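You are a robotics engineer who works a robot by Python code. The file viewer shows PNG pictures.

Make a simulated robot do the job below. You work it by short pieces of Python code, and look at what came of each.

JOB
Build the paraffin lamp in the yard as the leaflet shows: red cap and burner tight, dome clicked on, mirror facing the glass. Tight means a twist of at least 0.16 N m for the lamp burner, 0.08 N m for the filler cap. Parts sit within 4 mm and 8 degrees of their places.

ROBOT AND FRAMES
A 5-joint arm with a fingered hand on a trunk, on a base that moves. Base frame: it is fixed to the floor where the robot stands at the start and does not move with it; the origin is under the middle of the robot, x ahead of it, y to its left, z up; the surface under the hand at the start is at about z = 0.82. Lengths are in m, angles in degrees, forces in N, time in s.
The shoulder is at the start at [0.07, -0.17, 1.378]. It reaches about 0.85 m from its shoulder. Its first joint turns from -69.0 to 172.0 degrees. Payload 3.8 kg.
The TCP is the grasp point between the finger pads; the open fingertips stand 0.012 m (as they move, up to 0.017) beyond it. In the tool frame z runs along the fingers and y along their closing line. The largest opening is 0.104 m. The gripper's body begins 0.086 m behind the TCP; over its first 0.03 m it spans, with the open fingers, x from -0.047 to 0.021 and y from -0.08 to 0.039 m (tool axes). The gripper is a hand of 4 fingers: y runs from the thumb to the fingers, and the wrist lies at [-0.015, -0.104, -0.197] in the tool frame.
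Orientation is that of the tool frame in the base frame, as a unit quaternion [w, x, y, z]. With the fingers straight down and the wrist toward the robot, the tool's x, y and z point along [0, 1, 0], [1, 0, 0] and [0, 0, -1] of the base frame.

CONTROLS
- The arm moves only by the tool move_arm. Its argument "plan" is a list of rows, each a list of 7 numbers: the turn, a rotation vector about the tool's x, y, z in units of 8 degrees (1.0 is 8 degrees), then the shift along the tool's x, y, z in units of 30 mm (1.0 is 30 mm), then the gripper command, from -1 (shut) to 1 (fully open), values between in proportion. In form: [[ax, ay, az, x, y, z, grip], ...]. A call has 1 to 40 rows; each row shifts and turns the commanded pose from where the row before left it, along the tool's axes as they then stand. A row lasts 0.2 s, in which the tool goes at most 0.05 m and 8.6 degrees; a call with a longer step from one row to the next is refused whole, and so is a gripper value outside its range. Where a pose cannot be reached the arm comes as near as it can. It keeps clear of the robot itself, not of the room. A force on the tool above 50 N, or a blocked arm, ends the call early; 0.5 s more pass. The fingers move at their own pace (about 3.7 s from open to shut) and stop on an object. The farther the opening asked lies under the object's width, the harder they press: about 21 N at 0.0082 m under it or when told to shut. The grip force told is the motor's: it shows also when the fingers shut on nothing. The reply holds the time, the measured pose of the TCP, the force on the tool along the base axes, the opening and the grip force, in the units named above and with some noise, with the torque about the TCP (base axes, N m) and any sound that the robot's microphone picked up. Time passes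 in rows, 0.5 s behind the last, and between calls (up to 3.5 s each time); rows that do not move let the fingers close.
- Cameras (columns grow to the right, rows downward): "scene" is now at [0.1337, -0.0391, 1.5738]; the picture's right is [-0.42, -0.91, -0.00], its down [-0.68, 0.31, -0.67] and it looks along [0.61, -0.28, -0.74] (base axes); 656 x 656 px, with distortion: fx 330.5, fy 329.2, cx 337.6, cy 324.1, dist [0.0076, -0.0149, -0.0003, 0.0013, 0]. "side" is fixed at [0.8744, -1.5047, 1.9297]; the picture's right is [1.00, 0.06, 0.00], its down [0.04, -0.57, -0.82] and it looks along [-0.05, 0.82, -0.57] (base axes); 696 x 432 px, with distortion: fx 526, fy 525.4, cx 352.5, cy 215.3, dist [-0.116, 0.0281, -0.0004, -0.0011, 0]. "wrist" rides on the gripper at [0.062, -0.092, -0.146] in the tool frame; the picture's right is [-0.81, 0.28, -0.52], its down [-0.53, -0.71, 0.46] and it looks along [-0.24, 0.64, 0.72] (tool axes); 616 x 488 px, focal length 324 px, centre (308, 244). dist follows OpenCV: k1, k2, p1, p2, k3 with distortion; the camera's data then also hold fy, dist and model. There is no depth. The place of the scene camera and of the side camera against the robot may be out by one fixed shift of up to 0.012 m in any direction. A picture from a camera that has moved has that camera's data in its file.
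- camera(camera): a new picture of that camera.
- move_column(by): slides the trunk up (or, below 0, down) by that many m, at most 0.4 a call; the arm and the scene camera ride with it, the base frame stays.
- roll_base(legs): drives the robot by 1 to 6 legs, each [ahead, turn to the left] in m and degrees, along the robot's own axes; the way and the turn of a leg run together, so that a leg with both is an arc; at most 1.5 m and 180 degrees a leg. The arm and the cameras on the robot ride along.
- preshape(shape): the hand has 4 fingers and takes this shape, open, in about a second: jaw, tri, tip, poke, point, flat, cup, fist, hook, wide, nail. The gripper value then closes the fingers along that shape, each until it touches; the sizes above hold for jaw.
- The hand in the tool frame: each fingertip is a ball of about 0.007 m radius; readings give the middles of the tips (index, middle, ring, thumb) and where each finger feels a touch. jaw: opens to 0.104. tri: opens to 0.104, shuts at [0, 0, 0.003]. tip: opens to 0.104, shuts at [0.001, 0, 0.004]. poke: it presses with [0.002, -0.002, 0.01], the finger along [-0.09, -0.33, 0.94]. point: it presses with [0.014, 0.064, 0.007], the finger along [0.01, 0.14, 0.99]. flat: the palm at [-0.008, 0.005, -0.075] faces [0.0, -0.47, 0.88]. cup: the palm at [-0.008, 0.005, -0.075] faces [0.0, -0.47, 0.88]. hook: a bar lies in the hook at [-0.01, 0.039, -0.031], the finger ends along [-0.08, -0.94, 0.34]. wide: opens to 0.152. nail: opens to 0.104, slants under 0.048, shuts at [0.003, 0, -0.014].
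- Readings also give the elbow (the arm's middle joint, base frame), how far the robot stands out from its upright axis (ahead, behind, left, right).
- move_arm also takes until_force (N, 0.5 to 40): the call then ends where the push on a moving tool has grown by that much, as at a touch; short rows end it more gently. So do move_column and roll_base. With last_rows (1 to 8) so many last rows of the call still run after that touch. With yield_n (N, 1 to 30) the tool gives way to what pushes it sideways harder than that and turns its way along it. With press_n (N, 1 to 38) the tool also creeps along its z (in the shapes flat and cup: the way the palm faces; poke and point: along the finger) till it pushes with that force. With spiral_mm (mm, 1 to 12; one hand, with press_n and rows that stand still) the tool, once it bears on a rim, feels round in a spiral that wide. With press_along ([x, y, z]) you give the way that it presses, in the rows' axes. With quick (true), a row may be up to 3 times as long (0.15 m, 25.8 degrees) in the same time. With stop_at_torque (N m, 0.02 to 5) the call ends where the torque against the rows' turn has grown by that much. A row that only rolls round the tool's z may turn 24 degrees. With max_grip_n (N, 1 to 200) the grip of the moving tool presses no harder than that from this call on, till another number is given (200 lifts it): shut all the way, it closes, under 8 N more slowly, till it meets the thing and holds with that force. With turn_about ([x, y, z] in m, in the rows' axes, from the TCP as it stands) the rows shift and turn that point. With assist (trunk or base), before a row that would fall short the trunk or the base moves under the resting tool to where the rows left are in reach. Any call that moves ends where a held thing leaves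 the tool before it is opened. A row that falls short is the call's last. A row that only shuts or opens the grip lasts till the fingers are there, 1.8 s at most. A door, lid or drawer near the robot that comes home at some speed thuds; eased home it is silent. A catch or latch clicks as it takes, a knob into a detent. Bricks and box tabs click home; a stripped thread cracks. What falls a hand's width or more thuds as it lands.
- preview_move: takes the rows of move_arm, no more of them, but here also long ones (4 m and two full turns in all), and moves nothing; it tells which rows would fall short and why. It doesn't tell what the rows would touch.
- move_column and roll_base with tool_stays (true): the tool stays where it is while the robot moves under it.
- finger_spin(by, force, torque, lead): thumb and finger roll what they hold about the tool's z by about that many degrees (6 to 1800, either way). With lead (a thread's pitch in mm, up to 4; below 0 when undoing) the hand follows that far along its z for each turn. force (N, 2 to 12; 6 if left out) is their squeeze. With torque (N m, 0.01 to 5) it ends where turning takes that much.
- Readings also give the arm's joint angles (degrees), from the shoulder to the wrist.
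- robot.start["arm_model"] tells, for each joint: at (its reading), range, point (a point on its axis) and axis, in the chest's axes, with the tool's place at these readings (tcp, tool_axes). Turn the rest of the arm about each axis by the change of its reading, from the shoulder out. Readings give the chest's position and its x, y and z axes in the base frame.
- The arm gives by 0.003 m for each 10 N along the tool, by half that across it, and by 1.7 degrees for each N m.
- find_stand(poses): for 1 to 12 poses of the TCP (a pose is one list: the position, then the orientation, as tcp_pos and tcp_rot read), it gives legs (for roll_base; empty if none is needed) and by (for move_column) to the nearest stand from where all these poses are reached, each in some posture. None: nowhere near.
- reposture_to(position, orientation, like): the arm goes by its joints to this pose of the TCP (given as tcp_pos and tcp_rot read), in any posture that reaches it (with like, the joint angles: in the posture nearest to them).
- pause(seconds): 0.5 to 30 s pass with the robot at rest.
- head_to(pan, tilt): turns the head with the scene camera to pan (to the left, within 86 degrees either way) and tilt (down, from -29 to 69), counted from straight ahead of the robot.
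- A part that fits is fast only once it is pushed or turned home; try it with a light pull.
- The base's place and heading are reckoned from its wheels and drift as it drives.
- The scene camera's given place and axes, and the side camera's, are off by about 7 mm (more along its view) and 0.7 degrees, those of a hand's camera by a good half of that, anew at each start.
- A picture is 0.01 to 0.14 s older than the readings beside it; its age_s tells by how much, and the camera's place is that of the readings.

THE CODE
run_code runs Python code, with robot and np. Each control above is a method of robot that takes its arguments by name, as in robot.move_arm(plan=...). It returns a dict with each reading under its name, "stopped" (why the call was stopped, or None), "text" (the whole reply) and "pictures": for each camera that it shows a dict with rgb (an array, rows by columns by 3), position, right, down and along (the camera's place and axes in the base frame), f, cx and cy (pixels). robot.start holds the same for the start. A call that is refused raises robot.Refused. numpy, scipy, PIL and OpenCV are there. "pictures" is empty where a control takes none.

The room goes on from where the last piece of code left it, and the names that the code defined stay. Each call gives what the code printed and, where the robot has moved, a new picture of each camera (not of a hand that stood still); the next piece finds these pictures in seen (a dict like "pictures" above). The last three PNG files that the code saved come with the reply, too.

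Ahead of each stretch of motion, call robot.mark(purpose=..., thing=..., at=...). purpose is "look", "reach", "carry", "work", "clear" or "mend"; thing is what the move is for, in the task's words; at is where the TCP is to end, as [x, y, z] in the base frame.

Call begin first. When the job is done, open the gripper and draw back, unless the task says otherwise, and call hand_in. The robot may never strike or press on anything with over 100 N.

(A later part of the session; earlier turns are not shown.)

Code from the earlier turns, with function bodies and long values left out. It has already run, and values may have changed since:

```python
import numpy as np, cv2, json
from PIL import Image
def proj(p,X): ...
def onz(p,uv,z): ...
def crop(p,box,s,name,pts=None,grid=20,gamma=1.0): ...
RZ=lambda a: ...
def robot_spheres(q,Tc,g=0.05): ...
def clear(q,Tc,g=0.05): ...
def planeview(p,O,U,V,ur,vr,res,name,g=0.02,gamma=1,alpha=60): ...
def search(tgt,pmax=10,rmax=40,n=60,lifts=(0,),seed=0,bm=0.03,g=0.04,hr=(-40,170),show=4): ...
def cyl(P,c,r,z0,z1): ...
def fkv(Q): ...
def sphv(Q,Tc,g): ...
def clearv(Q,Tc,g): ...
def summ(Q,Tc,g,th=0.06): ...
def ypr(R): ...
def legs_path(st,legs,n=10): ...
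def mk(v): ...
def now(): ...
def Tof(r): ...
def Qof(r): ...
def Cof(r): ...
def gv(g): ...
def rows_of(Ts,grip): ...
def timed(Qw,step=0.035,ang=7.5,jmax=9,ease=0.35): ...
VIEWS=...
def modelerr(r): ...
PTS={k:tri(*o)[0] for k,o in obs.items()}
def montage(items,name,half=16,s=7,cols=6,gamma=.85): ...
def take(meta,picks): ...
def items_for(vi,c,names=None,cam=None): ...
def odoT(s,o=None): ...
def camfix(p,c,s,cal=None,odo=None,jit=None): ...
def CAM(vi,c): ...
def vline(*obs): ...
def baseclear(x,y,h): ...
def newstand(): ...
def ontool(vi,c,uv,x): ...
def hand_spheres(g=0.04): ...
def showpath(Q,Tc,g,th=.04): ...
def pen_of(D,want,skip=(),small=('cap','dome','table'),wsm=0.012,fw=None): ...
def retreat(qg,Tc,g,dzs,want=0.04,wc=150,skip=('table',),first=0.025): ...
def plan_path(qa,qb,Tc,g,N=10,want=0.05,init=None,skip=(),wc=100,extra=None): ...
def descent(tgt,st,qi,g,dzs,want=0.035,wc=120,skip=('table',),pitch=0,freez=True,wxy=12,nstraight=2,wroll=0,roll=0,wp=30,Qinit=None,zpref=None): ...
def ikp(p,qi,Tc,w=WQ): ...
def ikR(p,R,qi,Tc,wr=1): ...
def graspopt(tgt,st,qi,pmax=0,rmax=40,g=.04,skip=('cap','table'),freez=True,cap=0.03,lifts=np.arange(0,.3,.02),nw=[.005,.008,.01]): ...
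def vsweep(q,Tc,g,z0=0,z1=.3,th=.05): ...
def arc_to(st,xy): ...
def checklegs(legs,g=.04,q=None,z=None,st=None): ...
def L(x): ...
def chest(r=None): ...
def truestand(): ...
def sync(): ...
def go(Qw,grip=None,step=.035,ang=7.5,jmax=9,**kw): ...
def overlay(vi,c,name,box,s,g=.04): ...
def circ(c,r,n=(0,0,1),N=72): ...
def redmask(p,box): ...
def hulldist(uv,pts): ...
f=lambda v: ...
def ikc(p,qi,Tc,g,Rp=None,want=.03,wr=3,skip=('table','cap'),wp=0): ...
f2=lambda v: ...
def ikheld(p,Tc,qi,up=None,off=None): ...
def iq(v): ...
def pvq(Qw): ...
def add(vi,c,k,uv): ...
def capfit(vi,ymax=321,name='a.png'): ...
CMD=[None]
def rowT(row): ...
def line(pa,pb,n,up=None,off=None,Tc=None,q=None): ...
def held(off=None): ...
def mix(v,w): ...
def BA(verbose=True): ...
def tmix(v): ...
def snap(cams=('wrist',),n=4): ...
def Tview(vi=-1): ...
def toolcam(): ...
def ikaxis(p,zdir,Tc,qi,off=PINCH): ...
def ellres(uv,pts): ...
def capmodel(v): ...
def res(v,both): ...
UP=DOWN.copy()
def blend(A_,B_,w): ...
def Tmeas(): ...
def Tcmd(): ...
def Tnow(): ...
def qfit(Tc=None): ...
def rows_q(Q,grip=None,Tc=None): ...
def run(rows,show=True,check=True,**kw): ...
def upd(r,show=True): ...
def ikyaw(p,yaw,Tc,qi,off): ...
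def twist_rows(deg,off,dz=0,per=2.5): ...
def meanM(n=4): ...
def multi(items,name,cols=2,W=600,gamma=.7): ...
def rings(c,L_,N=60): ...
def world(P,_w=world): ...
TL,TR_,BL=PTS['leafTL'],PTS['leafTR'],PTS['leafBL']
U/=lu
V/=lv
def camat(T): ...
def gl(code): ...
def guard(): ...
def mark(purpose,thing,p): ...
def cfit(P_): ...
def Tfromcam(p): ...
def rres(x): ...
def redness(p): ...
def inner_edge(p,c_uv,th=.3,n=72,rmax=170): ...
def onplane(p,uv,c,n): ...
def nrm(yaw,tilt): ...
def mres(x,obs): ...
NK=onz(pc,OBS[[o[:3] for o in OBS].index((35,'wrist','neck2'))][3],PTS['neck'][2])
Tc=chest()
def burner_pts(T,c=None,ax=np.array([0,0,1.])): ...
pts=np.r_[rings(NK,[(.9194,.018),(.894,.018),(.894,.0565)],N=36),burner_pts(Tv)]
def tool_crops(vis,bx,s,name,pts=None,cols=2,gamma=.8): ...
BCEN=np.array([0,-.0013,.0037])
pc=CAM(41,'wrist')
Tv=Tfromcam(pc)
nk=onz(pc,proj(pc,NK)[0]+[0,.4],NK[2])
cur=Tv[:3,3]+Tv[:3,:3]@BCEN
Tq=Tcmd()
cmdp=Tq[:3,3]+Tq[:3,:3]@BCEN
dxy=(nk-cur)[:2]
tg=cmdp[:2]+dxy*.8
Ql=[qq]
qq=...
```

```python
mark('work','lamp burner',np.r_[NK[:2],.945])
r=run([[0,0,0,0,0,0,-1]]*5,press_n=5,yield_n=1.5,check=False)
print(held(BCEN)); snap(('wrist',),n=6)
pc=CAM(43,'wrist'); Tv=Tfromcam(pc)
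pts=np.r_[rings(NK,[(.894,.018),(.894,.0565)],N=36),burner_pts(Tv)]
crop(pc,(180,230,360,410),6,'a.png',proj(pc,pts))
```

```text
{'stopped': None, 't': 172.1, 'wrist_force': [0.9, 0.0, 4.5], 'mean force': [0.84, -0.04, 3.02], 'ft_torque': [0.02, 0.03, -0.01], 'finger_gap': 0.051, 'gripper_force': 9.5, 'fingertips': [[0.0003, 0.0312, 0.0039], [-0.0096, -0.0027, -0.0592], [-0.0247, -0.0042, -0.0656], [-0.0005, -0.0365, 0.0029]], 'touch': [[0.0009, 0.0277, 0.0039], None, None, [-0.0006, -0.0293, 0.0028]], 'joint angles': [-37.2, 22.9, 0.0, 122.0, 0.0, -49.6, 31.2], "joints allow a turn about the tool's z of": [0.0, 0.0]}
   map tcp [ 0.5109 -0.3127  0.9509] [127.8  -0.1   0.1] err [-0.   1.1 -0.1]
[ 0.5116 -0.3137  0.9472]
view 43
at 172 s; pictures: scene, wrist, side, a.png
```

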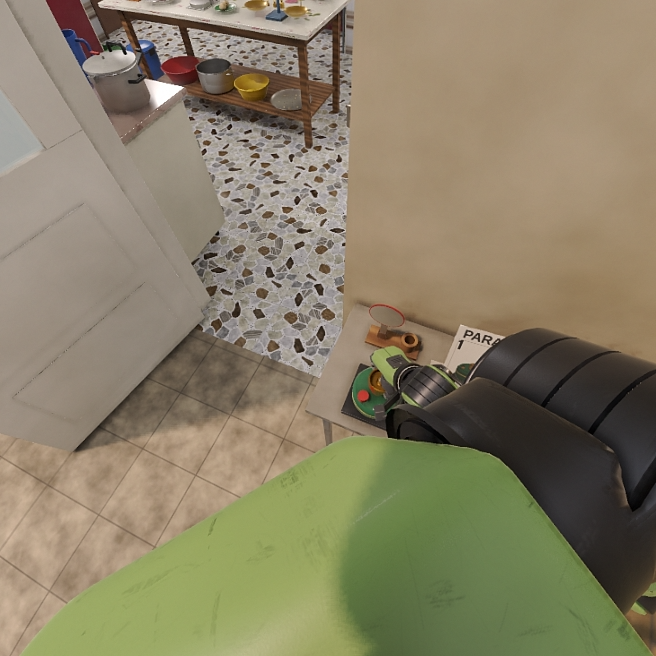

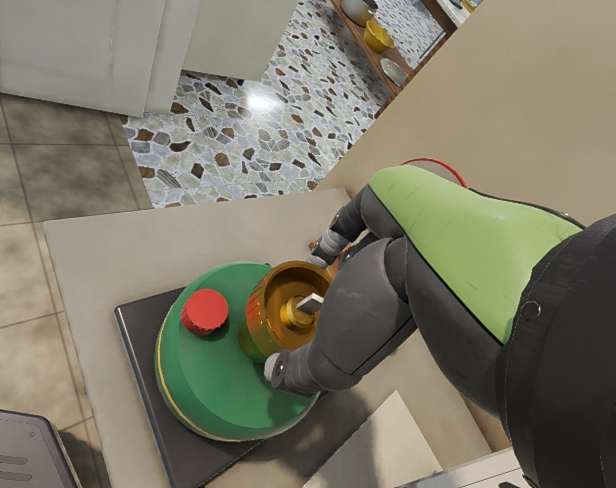

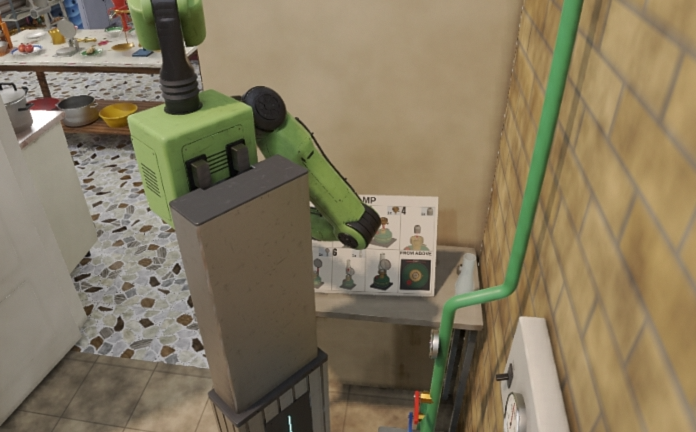

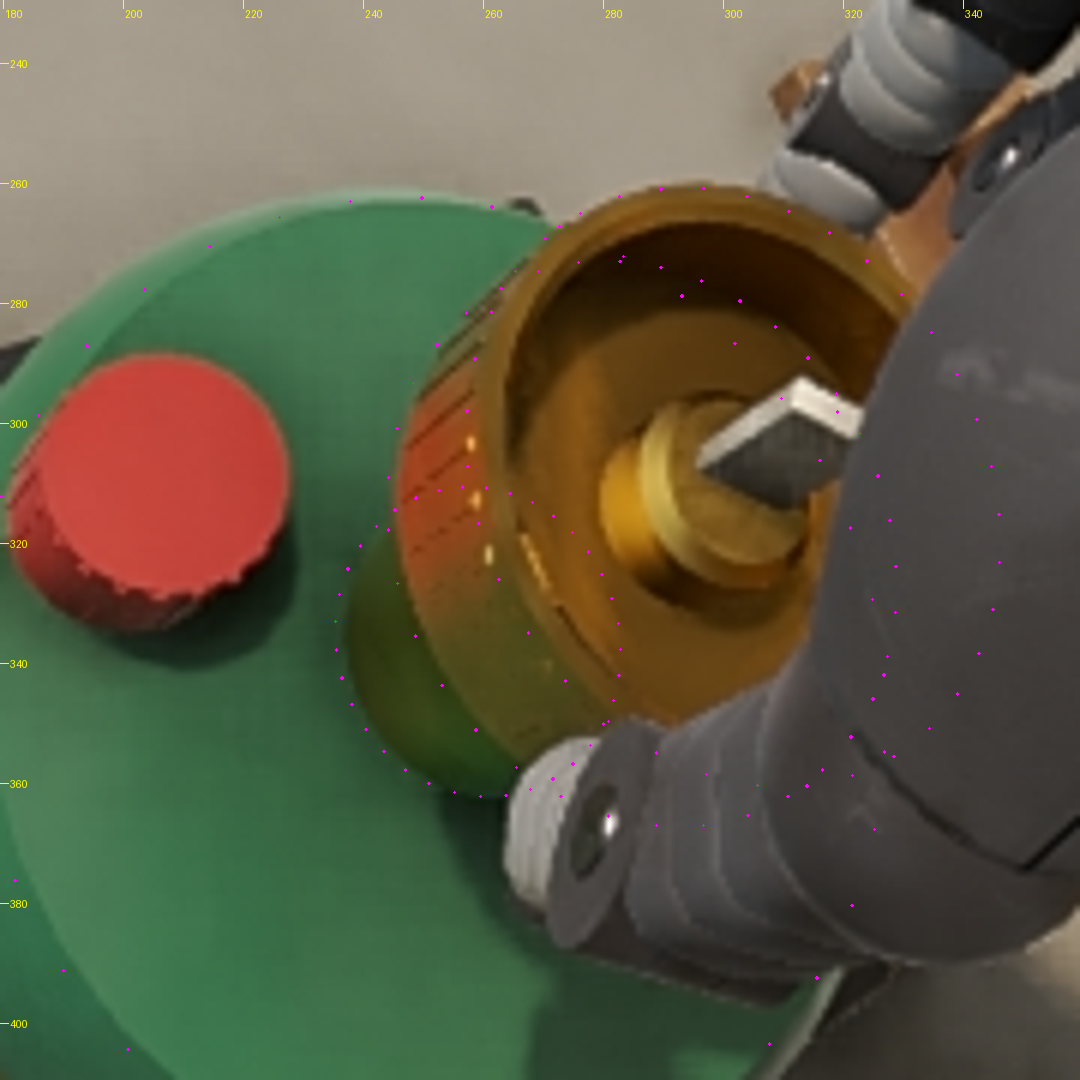

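```python
mark('work','lamp burner',np.r_[NK[:2],.945])
r=upd(robot.finger_spin(by=150,force=9,lead=4,torque=.1)); CMD[0]=None
print(held(BCEN),ypr(Tnow())); snap(('scene','wrist'),n=6)
tool_crops([43,44],(205,240,345,390),5.5,'a.png',burner_pts(np.eye(4)))
```

```text
{'stopped': None, 't': 182.9, 'wrist_force': [0.2, -0.3, -0.1], 'ft_torque': [-0.02, 0.03, 0.02], 'finger_gap': 0.0693, 'gripper_force': 0.1, 'fingertips': [[0.0093, 0.0352, 0.0037], [-0.0089, -0.0026, -0.0512], [-0.0248, -0.0058, -0.0594], [-0.0098, -0.0387, 0.0033]], 'joint angles': [-37.1, 22.6, 0.0, 121.5, 0.0, -49.3, 30.8], 'fingers rolled': 148.0, 'strokes': 5}
[ 0.5118 -0.3141  0.9435] [127.9  -0.1   0.1]
view 44
at 183 s; pictures: scene, wrist, side, a.png
```

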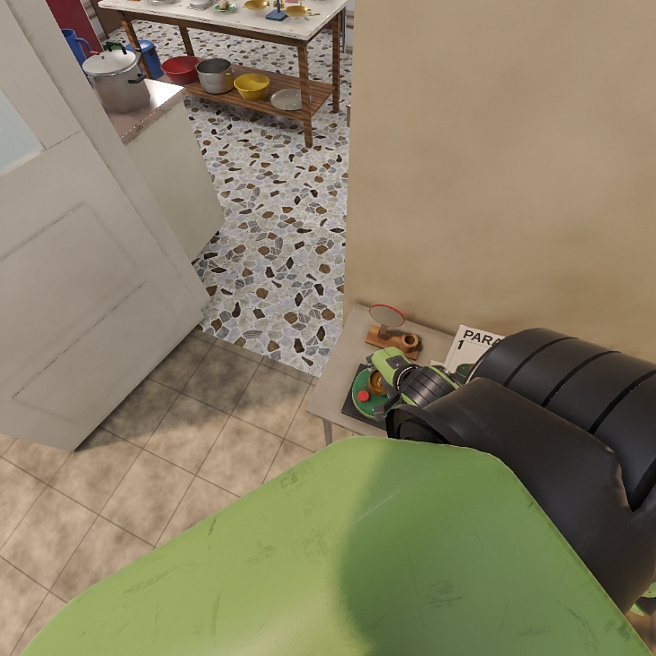

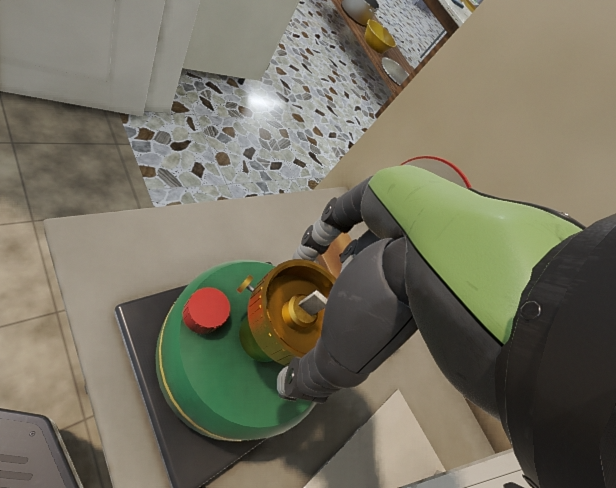

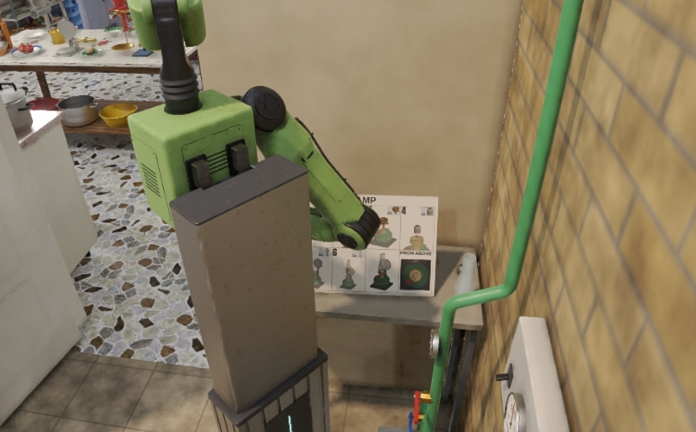

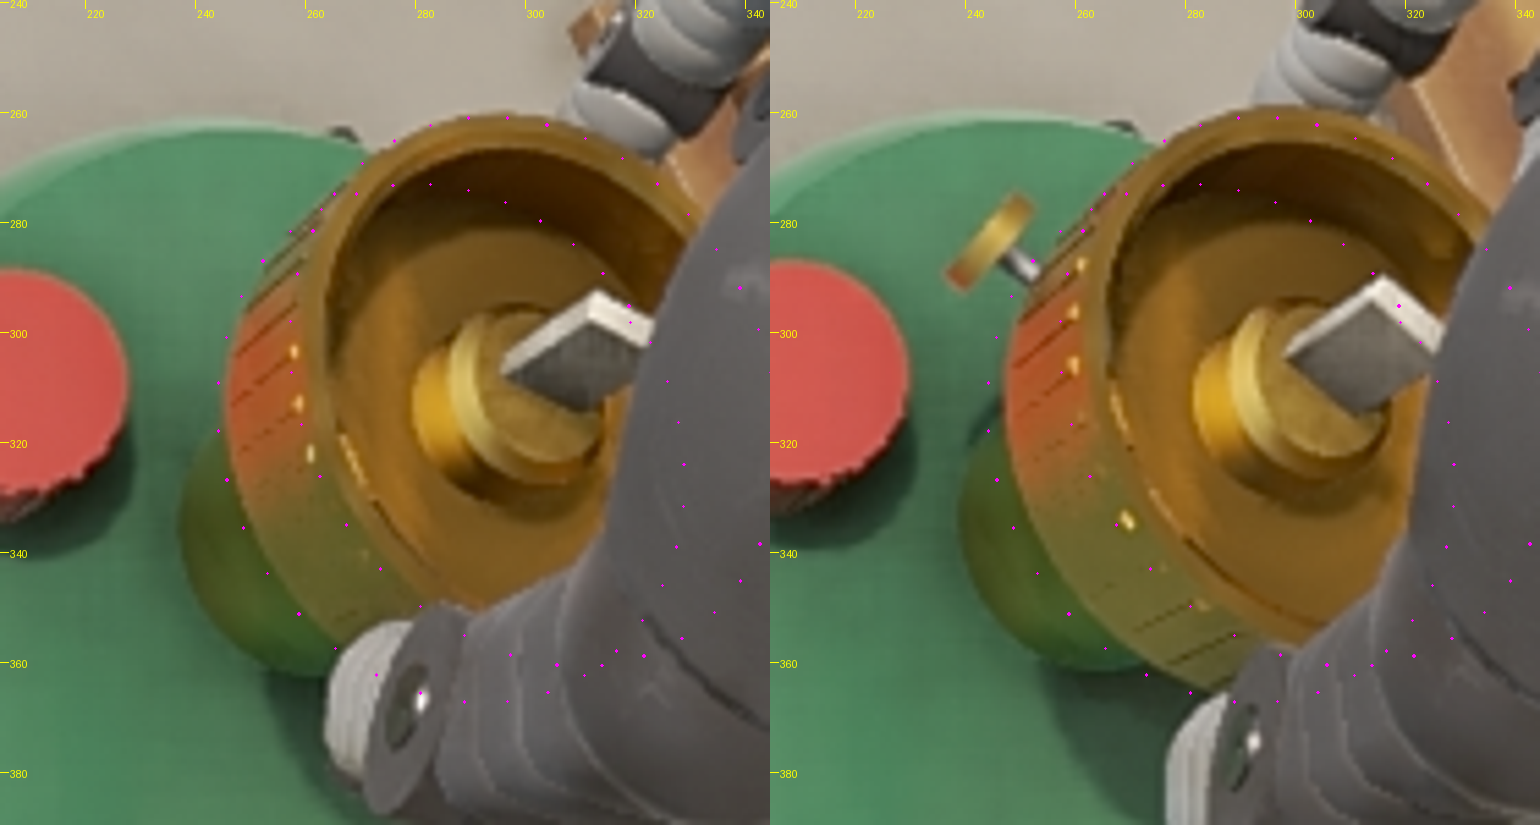

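```python
mark('work','lamp burner',np.r_[NK[:2],.945])
r=upd(robot.finger_spin(by=290,force=9,lead=1.5,torque=.1)); CMD[0]=None
print(held(BCEN),ypr(Tnow())); snap(('scene','wrist'),n=6)
tool_crops([44,45],(205,240,345,390),5.5,'a.png',burner_pts(np.eye(4)))
```

```text
{'stopped': None, 't': 205.5, 'wrist_force': [-0.6, 0.1, 0.5], 'mean force': [-0.35, 0.44, -0.14], 'ft_torque': [-0.01, 0.0, 0.01], 'finger_gap': 0.0723, 'gripper_force': 0.2, 'fingertips': [[0.0101, 0.0337, 0.0043], [-0.0084, -0.004, -0.0492], [-0.0255, -0.0072, -0.0565], [-0.0098, -0.0396, 0.004]], 'joint angles': [-37.0, 22.5, 0.0, 121.2, 0.0, -49.1, 30.8], 'fingers rolled': 290.0, 'strokes': 10}
[ 0.5116 -0.3146  0.9427] [127.9  -0.1   0.1]
view 45
at 206 s; pictures: scene, wrist, side, a.png
```

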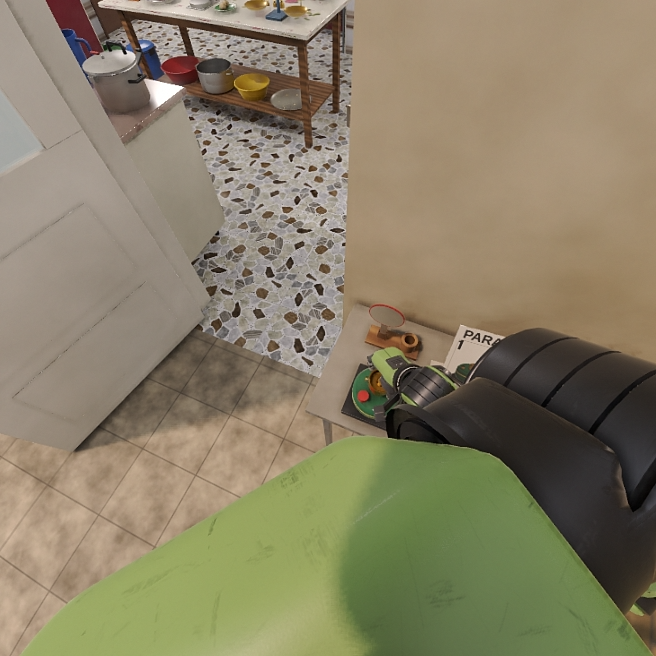

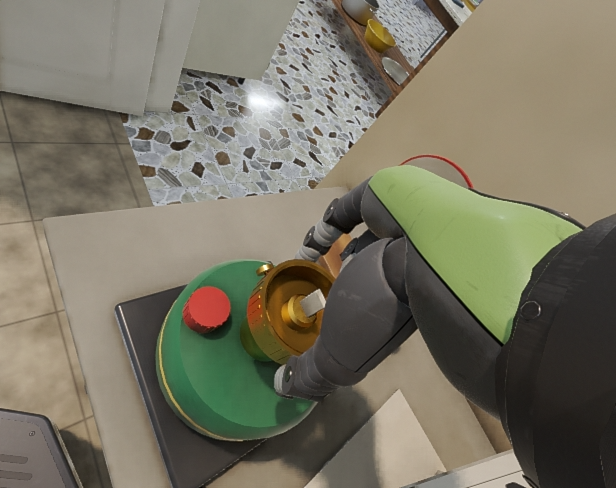

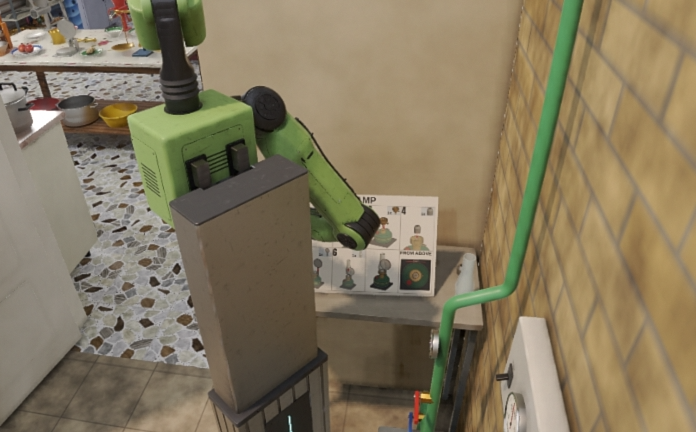

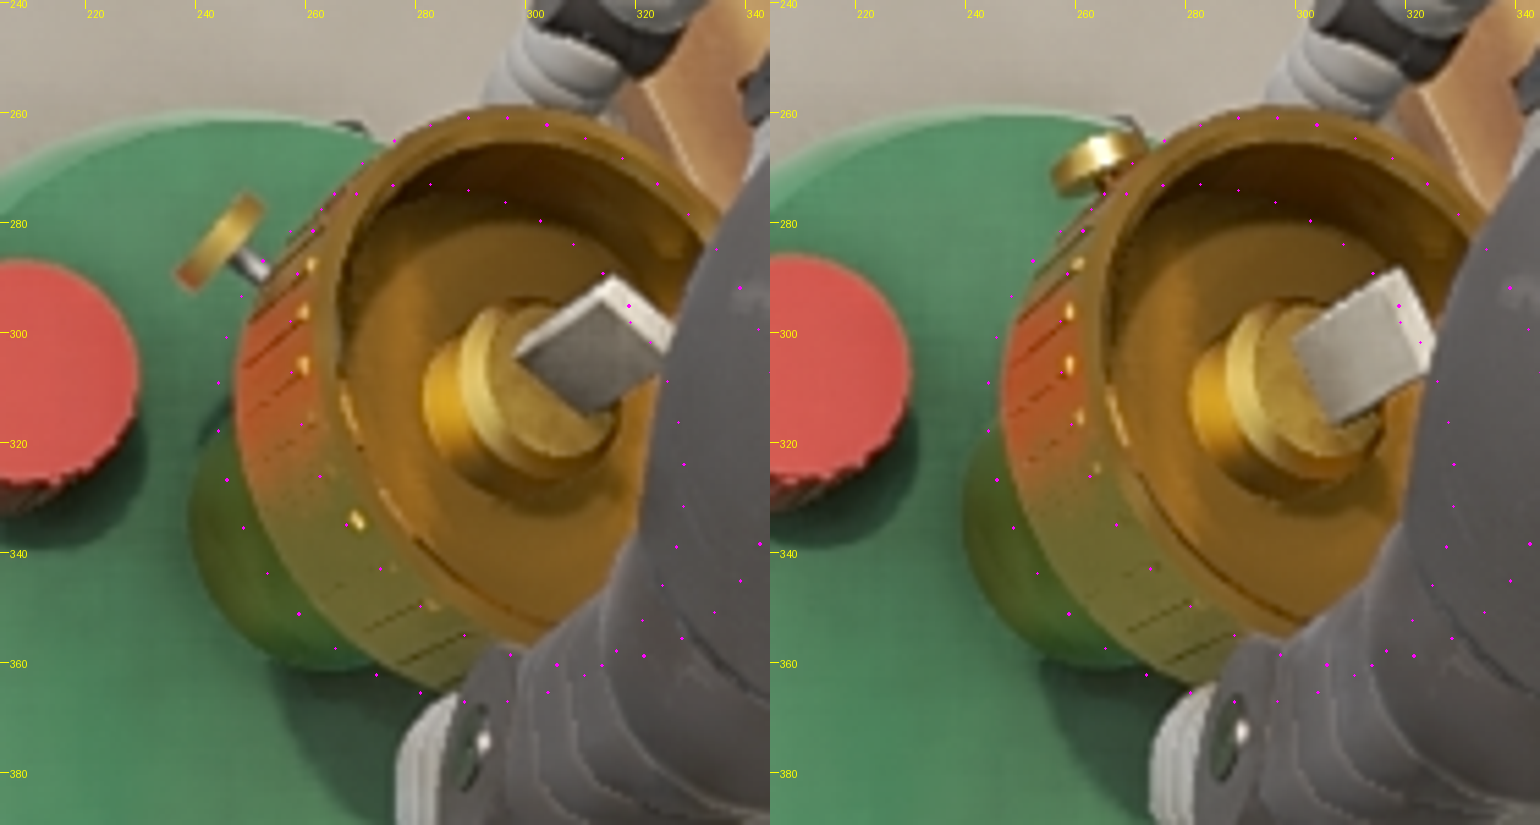

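```python
mark('work','lamp burner',np.r_[NK[:2],.943])
r=upd(robot.finger_spin(by=640,force=9,lead=2.2,torque=.12)); CMD[0]=None
print(held(BCEN),ypr(Tnow())); snap(('scene','wrist'),n=6)
tool_crops([45,46],(205,240,345,390),5.5,'a.png',burner_pts(np.eye(4)))
```

```text
{'stopped': 'the twist at the wrist rose to the torque asked for', 't': 230.4, 'wrist_force': [0.1, -0.3, 0.9], 'mean force': [-0.09, -0.41, 0.12], 'ft_torque': [0.0, 0.0, -0.01], 'finger_gap': 0.0608, 'gripper_force': 0.1, 'fingertips': [[-0.0009, 0.0372, 0.0039], [-0.0087, -0.004, -0.0505], [-0.0243, -0.0061, -0.0588], [0.0015, -0.0395, 0.0026]], 'joint angles': [-37.0, 22.3, 0.0, 120.6, 0.0, -48.4, 30.5], 'fingers rolled': 378.0, 'strokes': 11}
[ 0.5116 -0.3149  0.9399] [128.   -0.1   0.2]
view 46
at 230 s; pictures: scene, wrist, side, a.png
```

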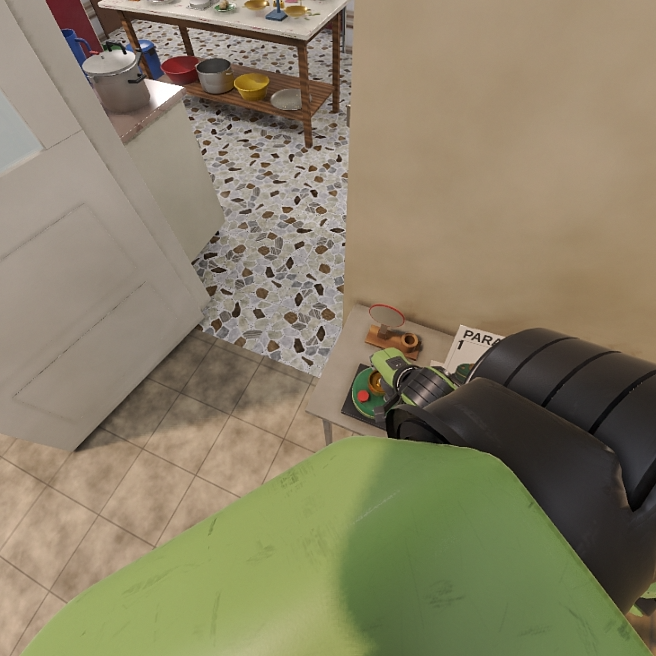

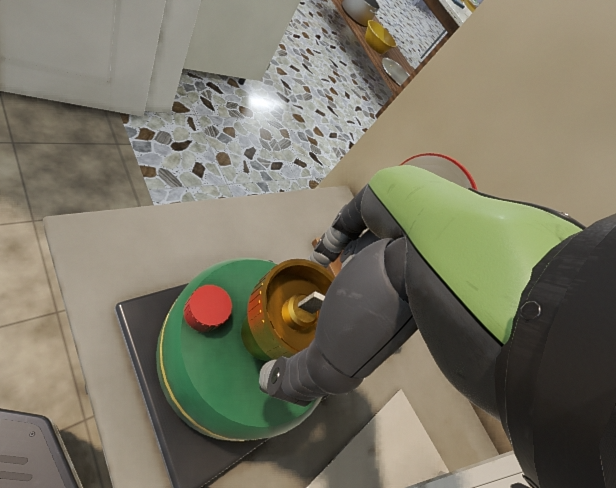

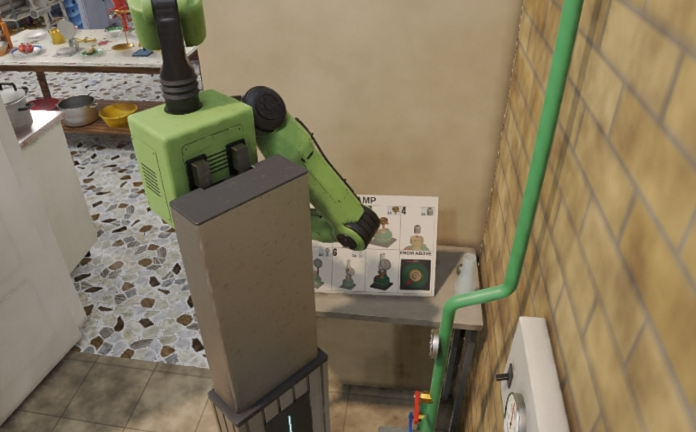

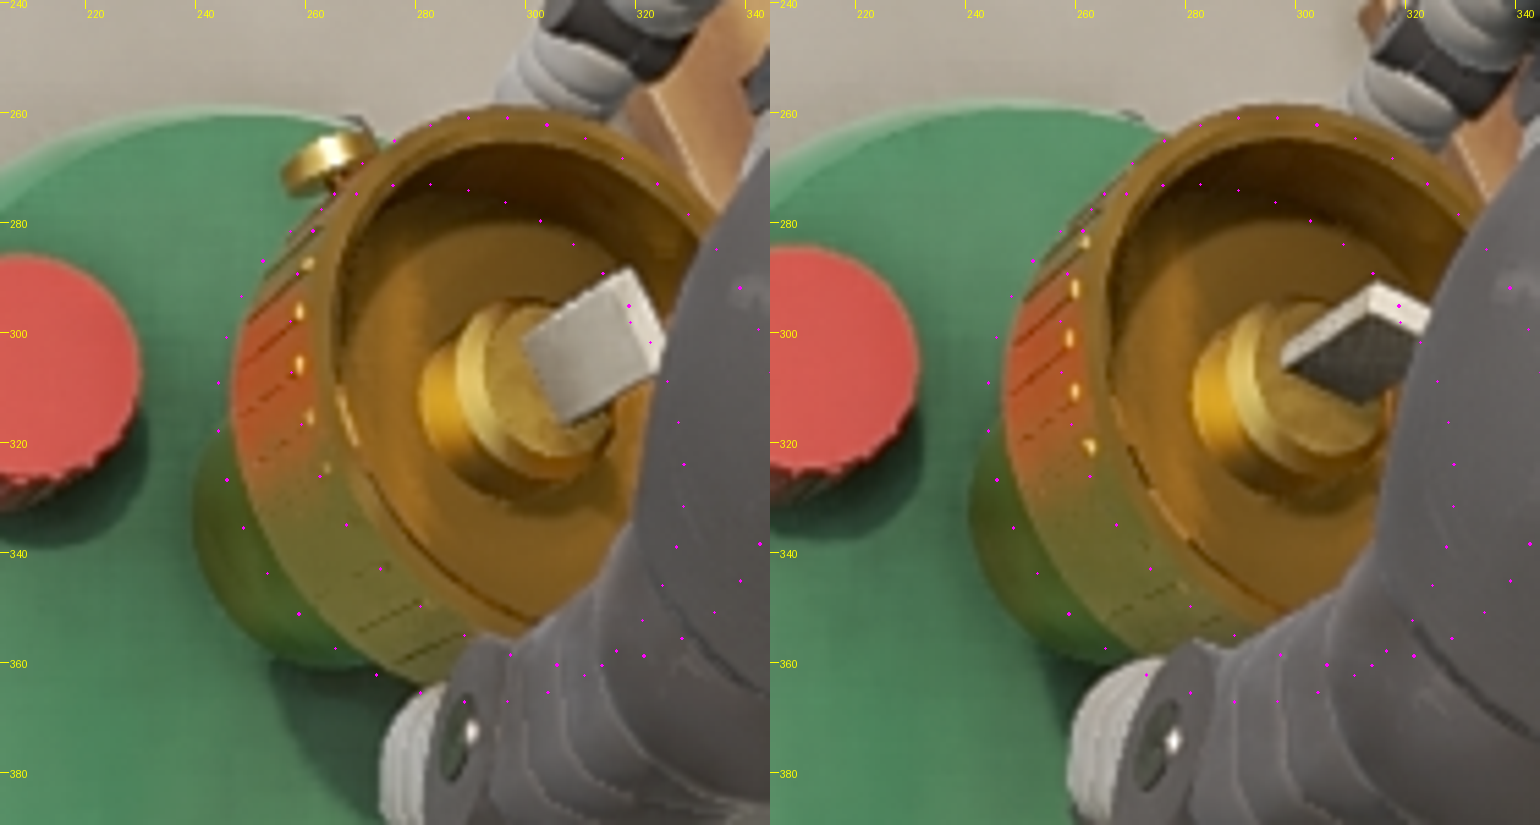

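```python
mark('work','lamp burner',np.r_[NK[:2],.9436])
r=run([[0,0,0,0,0,0,-1]],max_grip_n=11)
if r['touch'][0] and r['touch'][3]:
    cen=(np.array(r['touch'][0])+r['touch'][3])/2; print(cen)
    r=run(twist_rows(9,BCEN,0,per=1.5),stop_at_torque=.24)
    meanM()
snap(('scene','wrist'),n=6)
tool_crops([46,47],(205,240,345,390),5.5,'a.png')
```

```text
{'stopped': None, 't': 231.7, 'wrist_force': [0.8, 0.9, -0.1], 'mean force': [0.24, -0.18, -0.07], 'ft_torque': [0.01, -0.01, -0.06], 'finger_gap': 0.0512, 'gripper_force': 11.4, 'fingertips': [[-0.0001, 0.0312, 0.0036], [-0.0095, -0.0038, -0.0524], [-0.0256, -0.0069, -0.0612], [-0.0005, -0.0356, 0.0029]], 'touch': [[0.0002, 0.0274, 0.004], None, None, [-0.0005, -0.03, 0.0039]], 'joint angles': [-37.0, 22.3, 0.0, 120.6, 0.0, -48.4, 30.6], "joints allow a turn about the tool's z of": [0.0, 0.0]}
   map tcp [ 0.5109 -0.3136  0.9434] [128.   -0.1   0.2] err [ 0.1  0.3 -0.3]
[-0.0002 -0.0013  0.004 ]
{'stopped': 'stopped in row 6: the torque grew by the amount asked; the commanded pose is now the measured one', 't': 234.2, 'wrist_force': [-1.1, 3.4, 1.4], 'ft_torque': [0.04, 0.0, 0.28], 'finger_gap': 0.0506, 'gripper_force': 11.1, 'fingertips': [[0.0003, 0.0325, 0.0042], [-0.0093, -0.0028, -0.0575], [-0.0256, -0.0042, -0.0661], [0.0006, -0.0348, 0.0026]], 'touch': [[-0.0011, 0.0283, 0.0041], None, None, [0.0001, -0.0289, 0.0027]], 'joint angles': [-38.8, 24.0, 0.0, 119.8, 0.0, -44.6, 43.0], "joints allow a turn about the tool's z of": [0.0, 0.0]}
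   map tcp [ 0.5114 -0.3151  0.9428] [120.    0.4   7.5] err [-0.1 -1.6 -0.7]
Mz [0.31, 0.31, 0.24, 0.28] mean [ 0.03  -0.     0.285] F [-1.515   2.8825  0.1275] [0.0003, 0.0325, 0.0042] [0.0006, -0.0348, 0.0026]
view 47
at 236 s; pictures: scene, wrist, side, a.png
```

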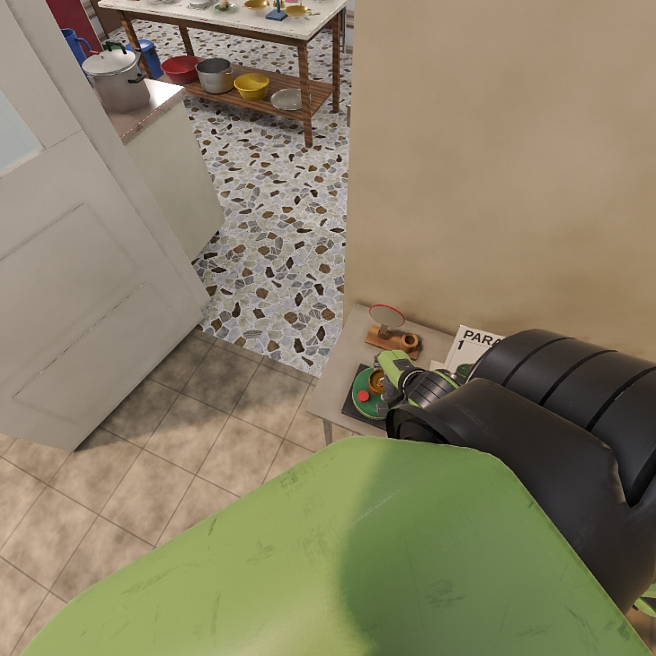

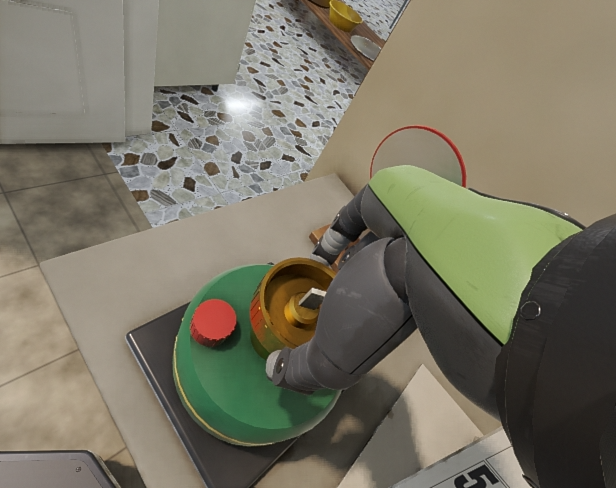

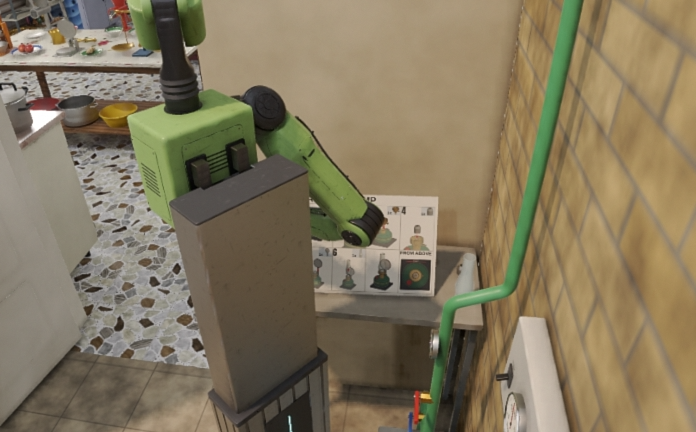

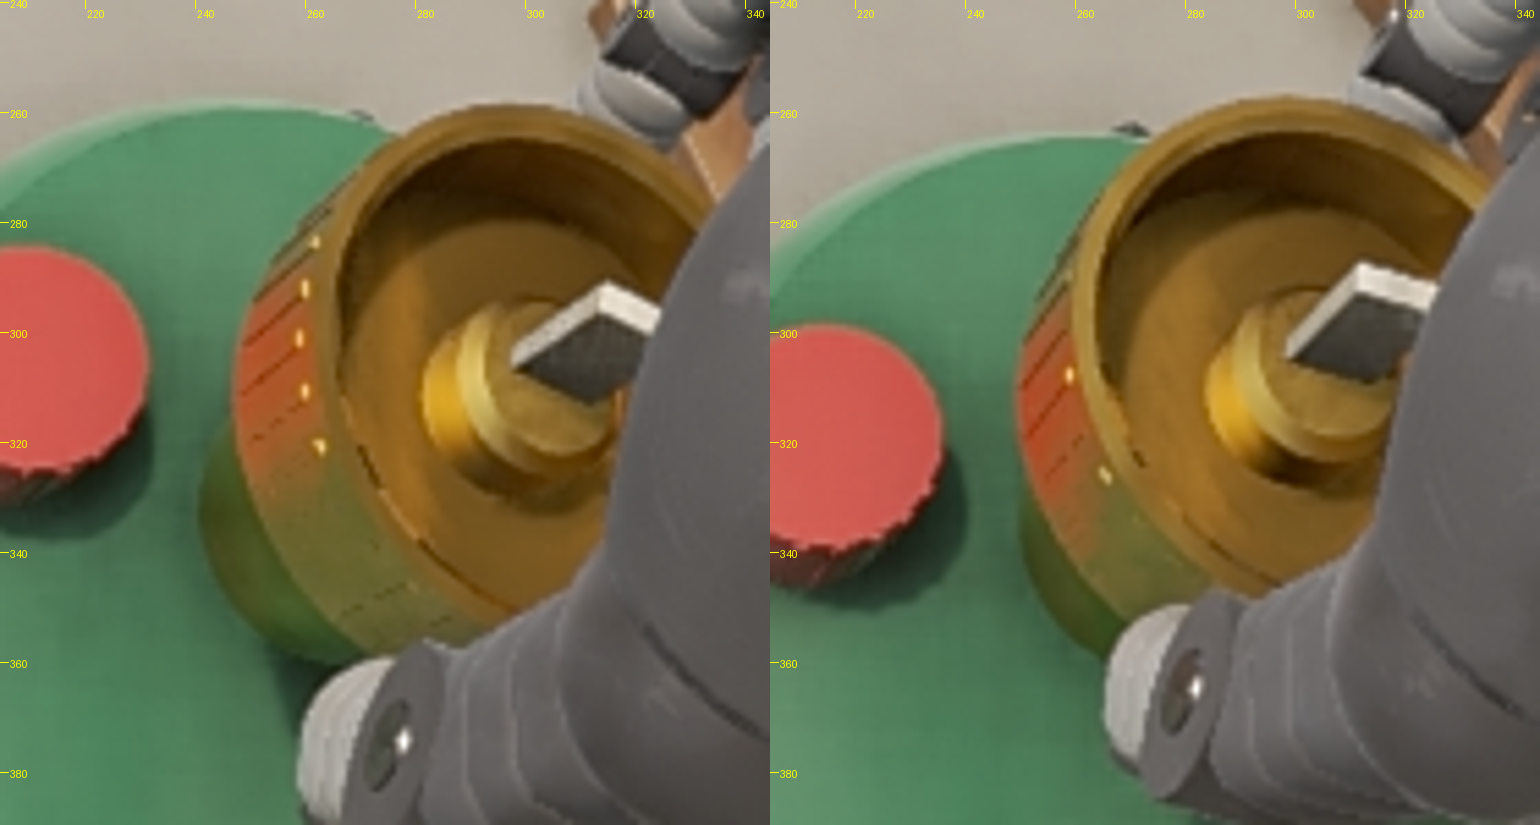

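```python
guard()
print(PTS['dome'],PTS['glassTop'])
its=[]
for i_,v_ in enumerate(VIEWS):
    for c_ in ('scene','side','wrist'):
        if c_ in v_:
            p_=CAM(i_,c_); d_=PTS['dome']-p_['position']
            if d_@p_['along']>0.05:
                uv_=proj(p_,PTS['dome'])[0]; H_,W_=p_['rgb'].shape[:2]
                if 0<uv_[0]<W_ and 0<uv_[1]<H_:
                    k_=p_['f']/(d_@p_['along']); print(i_,c_,uv_.round(),'px/m %.0f'%k_,p_['position'].round(3))
                    if c_!='side' or i_==0: its.append((i_,c_,PTS['dome']-[0,0,.015],int(k_*.04),None))
multi(its[:15],'a.png',cols=5,W=300)
for i_ in range(5,14): r_=VIEWS[i_]['r']; print(i_,VIEWS[i_]['stand'],r_['robot x, y, heading'],Qof(r_),r_['chest position'][2],(odoT(VIEWS[i_]['stand'])@Tof(r_))[:3,3])
```

```text
[ 1.1451 -0.2249  0.8526] [ 1.1389 -0.3457  0.9847]
0 scene [265. 253.] px/m 274 [ 0.126 -0.038  1.577]
0 side [461. 265.] px/m 317 [ 0.879 -1.511  1.936]
0 wrist [292.  46.] px/m 455 [ 0.385 -0.312  1.183]
2 scene [317. 288.] px/m 264 [ 0.138 -0.027  1.587]
2 side [461. 265.] px/m 317 [ 0.879 -1.511  1.936]
2 wrist [331. 246.] px/m 350 [ 0.275 -0.256  1.171]
3 scene [317. 288.] px/m 264 [ 0.137 -0.026  1.585]
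3 side [461. 265.] px/m 317 [ 0.879 -1.511  1.936]
4 scene [118. 386.] px/m 367 [ 0.539 -0.769  1.586]
4 side [461. 265.] px/m 317 [ 0.879 -1.511  1.936]
5 scene [581. 488.] px/m 410 [ 0.548 -0.56   1.686]
5 side [461. 265.] px/m 317 [ 0.879 -1.511  1.936]
6 scene [418. 358.] px/m 325 [ 0.595 -0.58   1.675]
6 side [461. 265.] px/m 317 [ 0.879 -1.511  1.936]
7 scene [418. 359.] px/m 324 [ 0.595 -0.58   1.679]
7 side [461. 265.] px/m 317 [ 0.879 -1.511  1.936]
7 wrist [ 13. 301.] px/m 1022 [ 1.133 -0.271  1.282]
8 scene [440. 288.] px/m 411 [ 0.595 -0.58   1.389]
8 side [461. 265.] px/m 317 [ 0.879 -1.511  1.936]
8 wrist [110. 339.] px/m 2665 [ 1.133 -0.271  0.992]
12 wrist [ 48. 309.] px/m 903 [ 1.142 -0.257  1.317]
13 scene [645. 445.] px/m 426 [ 0.502 -0.599  1.662]
18 scene [645. 445.] px/m 426 [ 0.502 -0.599  1.662]
34 scene [645. 445.] px/m 426 [ 0.502 -0.599  1.662]
34 side [461. 265.] px/m 317 [ 0.879 -1.511  1.936]
35 scene [645. 445.] px/m 426 [ 0.502 -0.599  1.662]
36 scene [645. 445.] px/m 426 [ 0.502 -0.599  1.662]
39 wrist [589. 385.] px/m 621 [ 0.463 -0.197  1.099]
40 scene [645. 445.] px/m 426 [ 0.502 -0.599  1.662]
40 wrist [538. 391.] px/m 560 [ 0.462 -0.195  1.177]
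41 scene [645. 445.] px/m 426 [ 0.502 -0.599  1.662]
42 scene [645. 445.] px/m 426 [ 0.502 -0.6    1.662]
44 scene [645. 445.] px/m 426 [ 0.502 -0.6    1.662]
45 scene [645. 445.] px/m 426 [ 0.502 -0.599  1.662]
46 scene [645. 445.] px/m 426 [ 0.502 -0.599  1.662]
47 scene [645. 445.] px/m 426 [ 0.502 -0.599  1.662]
5 2 [0.5777, -0.6967, 104.4] [-15.1  20.3 138.2  -8.3  55.1] 1.4759 [ 0.5661 -0.2075  1.3464]
6 2 [0.5777, -0.6967, 104.3] [-48.1  96.2  64.1  55.3  29.5] 1.4762 [ 1.0024 -0.1564  1.1296]
7 2 [0.5777, -0.6967, 104.3] [-55.1 102.1  51.1  47.5  43.8] 1.4798 [ 1.116  -0.1331  1.1518]
8 2 [0.5777, -0.6967, 104.3] [-55.1 102.   51.   47.6  43.7] 1.1891 [ 1.116  -0.1329  0.86  ]
9 2 [0.5777, -0.6967, 104.3] [-42.9  94.1  59.8  49.9  29.8] 1.1866 [ 1.0481 -0.12    0.8635]
10 2 [0.5777, -0.6967, 104.3] [-44.4  94.5  60.3  48.6  30.8] 1.163 [ 1.0503 -0.1247  0.8317]
11 2 [0.5777, -0.6967, 104.3] [-44.4  94.4  60.3  48.6  30.8] 1.163 [ 1.0505 -0.1249  0.8315]
12 2 [0.5777, -0.6967, 104.3] [-59.1 106.6  44.6  59.3  44.8] 1.4792 [ 1.1091 -0.1372  1.1724]
13 3 [0.576, -0.6924, 137.7] [-41.3   4.8 126.7 -38.  -40.7] 1.4792 [ 0.471  -0.3532  0.9769]
at 236 s; pictures: t.png, a.png
```

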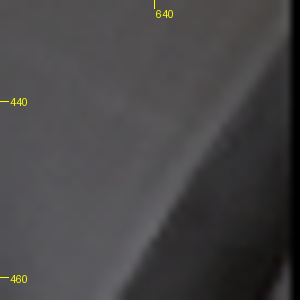

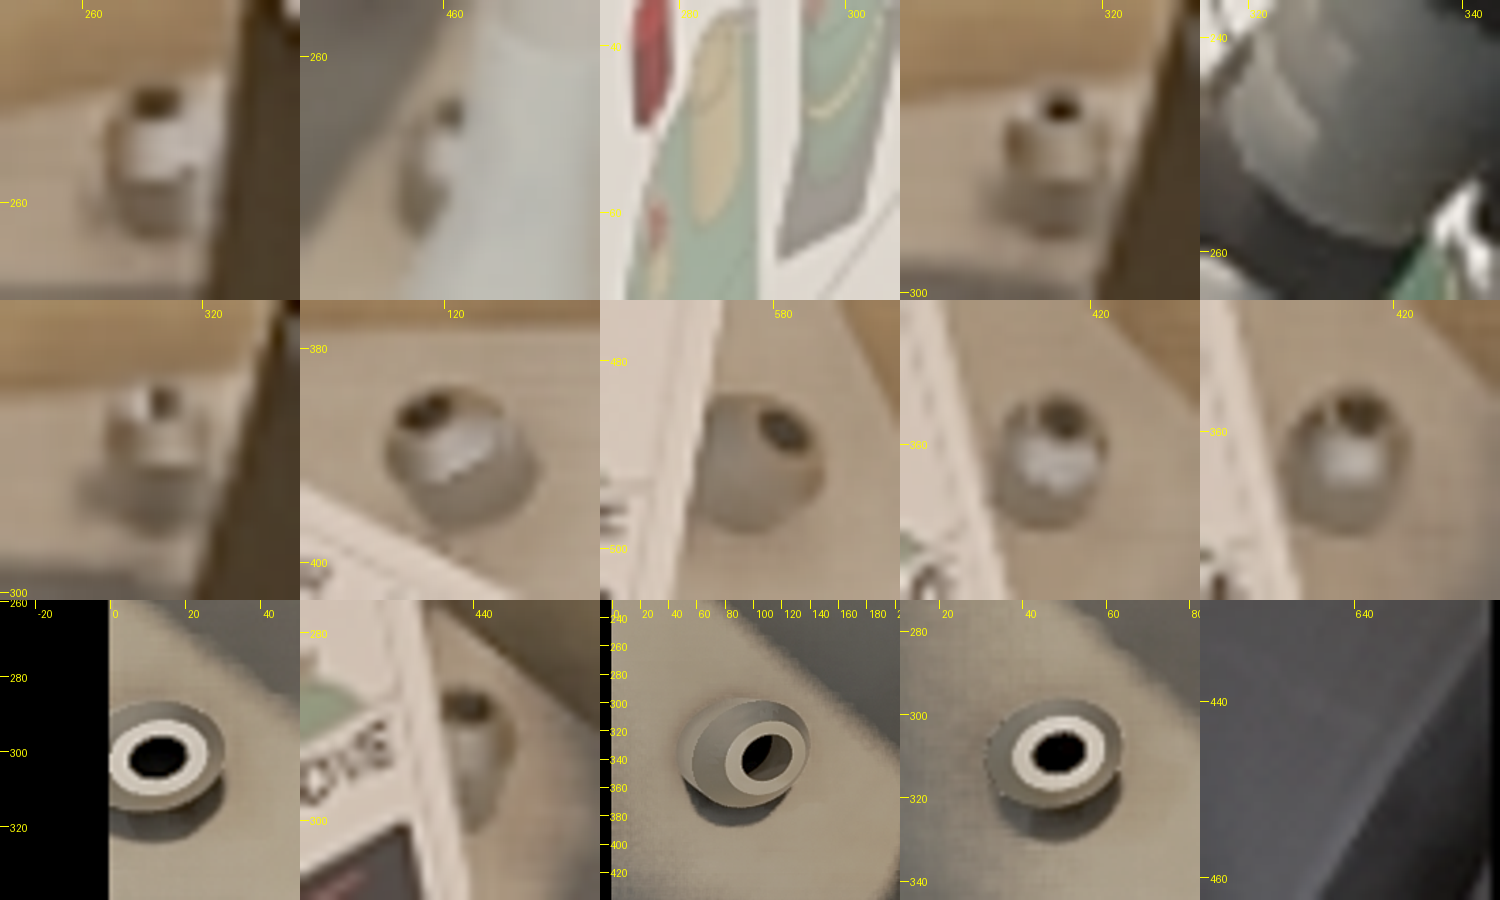

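```python
DM=PTS['dome'].copy()
dp=rings(DM,[(DM[2],.0056),(DM[2],.0093),(.840,.0150),(.818,.0150)],N=24)
GL=PTS['glassTop'].copy()
gp=rings(GL,[(GL[2],.018),(.94,.018),(.92,.019),(.87,.029),(.855,.029),(.84,.024),(.818,.024)],N=24)
multi([(8,'wrist',DM-[0,0,.015],60,dp),(4,'scene',DM-[0,0,.015],15,dp),(8,'scene',GL-[0,0,.08],50,gp),(0,'side',GL-[0,0,.08],40,gp)],'a.png',W=700)
multi([(8,'scene',GL-[0,0,.08],50,None),(2,'scene',GL-[0,0,.08],35,None),(4,'scene',GL-[0,0,.08],50,None),(6,'scene',GL-[0,0,.08],40,None)],'b.png',W=700,gamma=1.3)
planeview(CAM(6,'wrist'),TL,U,V,(.31,.42),(0.03,.165),.0001,'c.png',g=1,alpha=0)
```

```text
at 236 s; pictures: t.png, b.png, c.png
```

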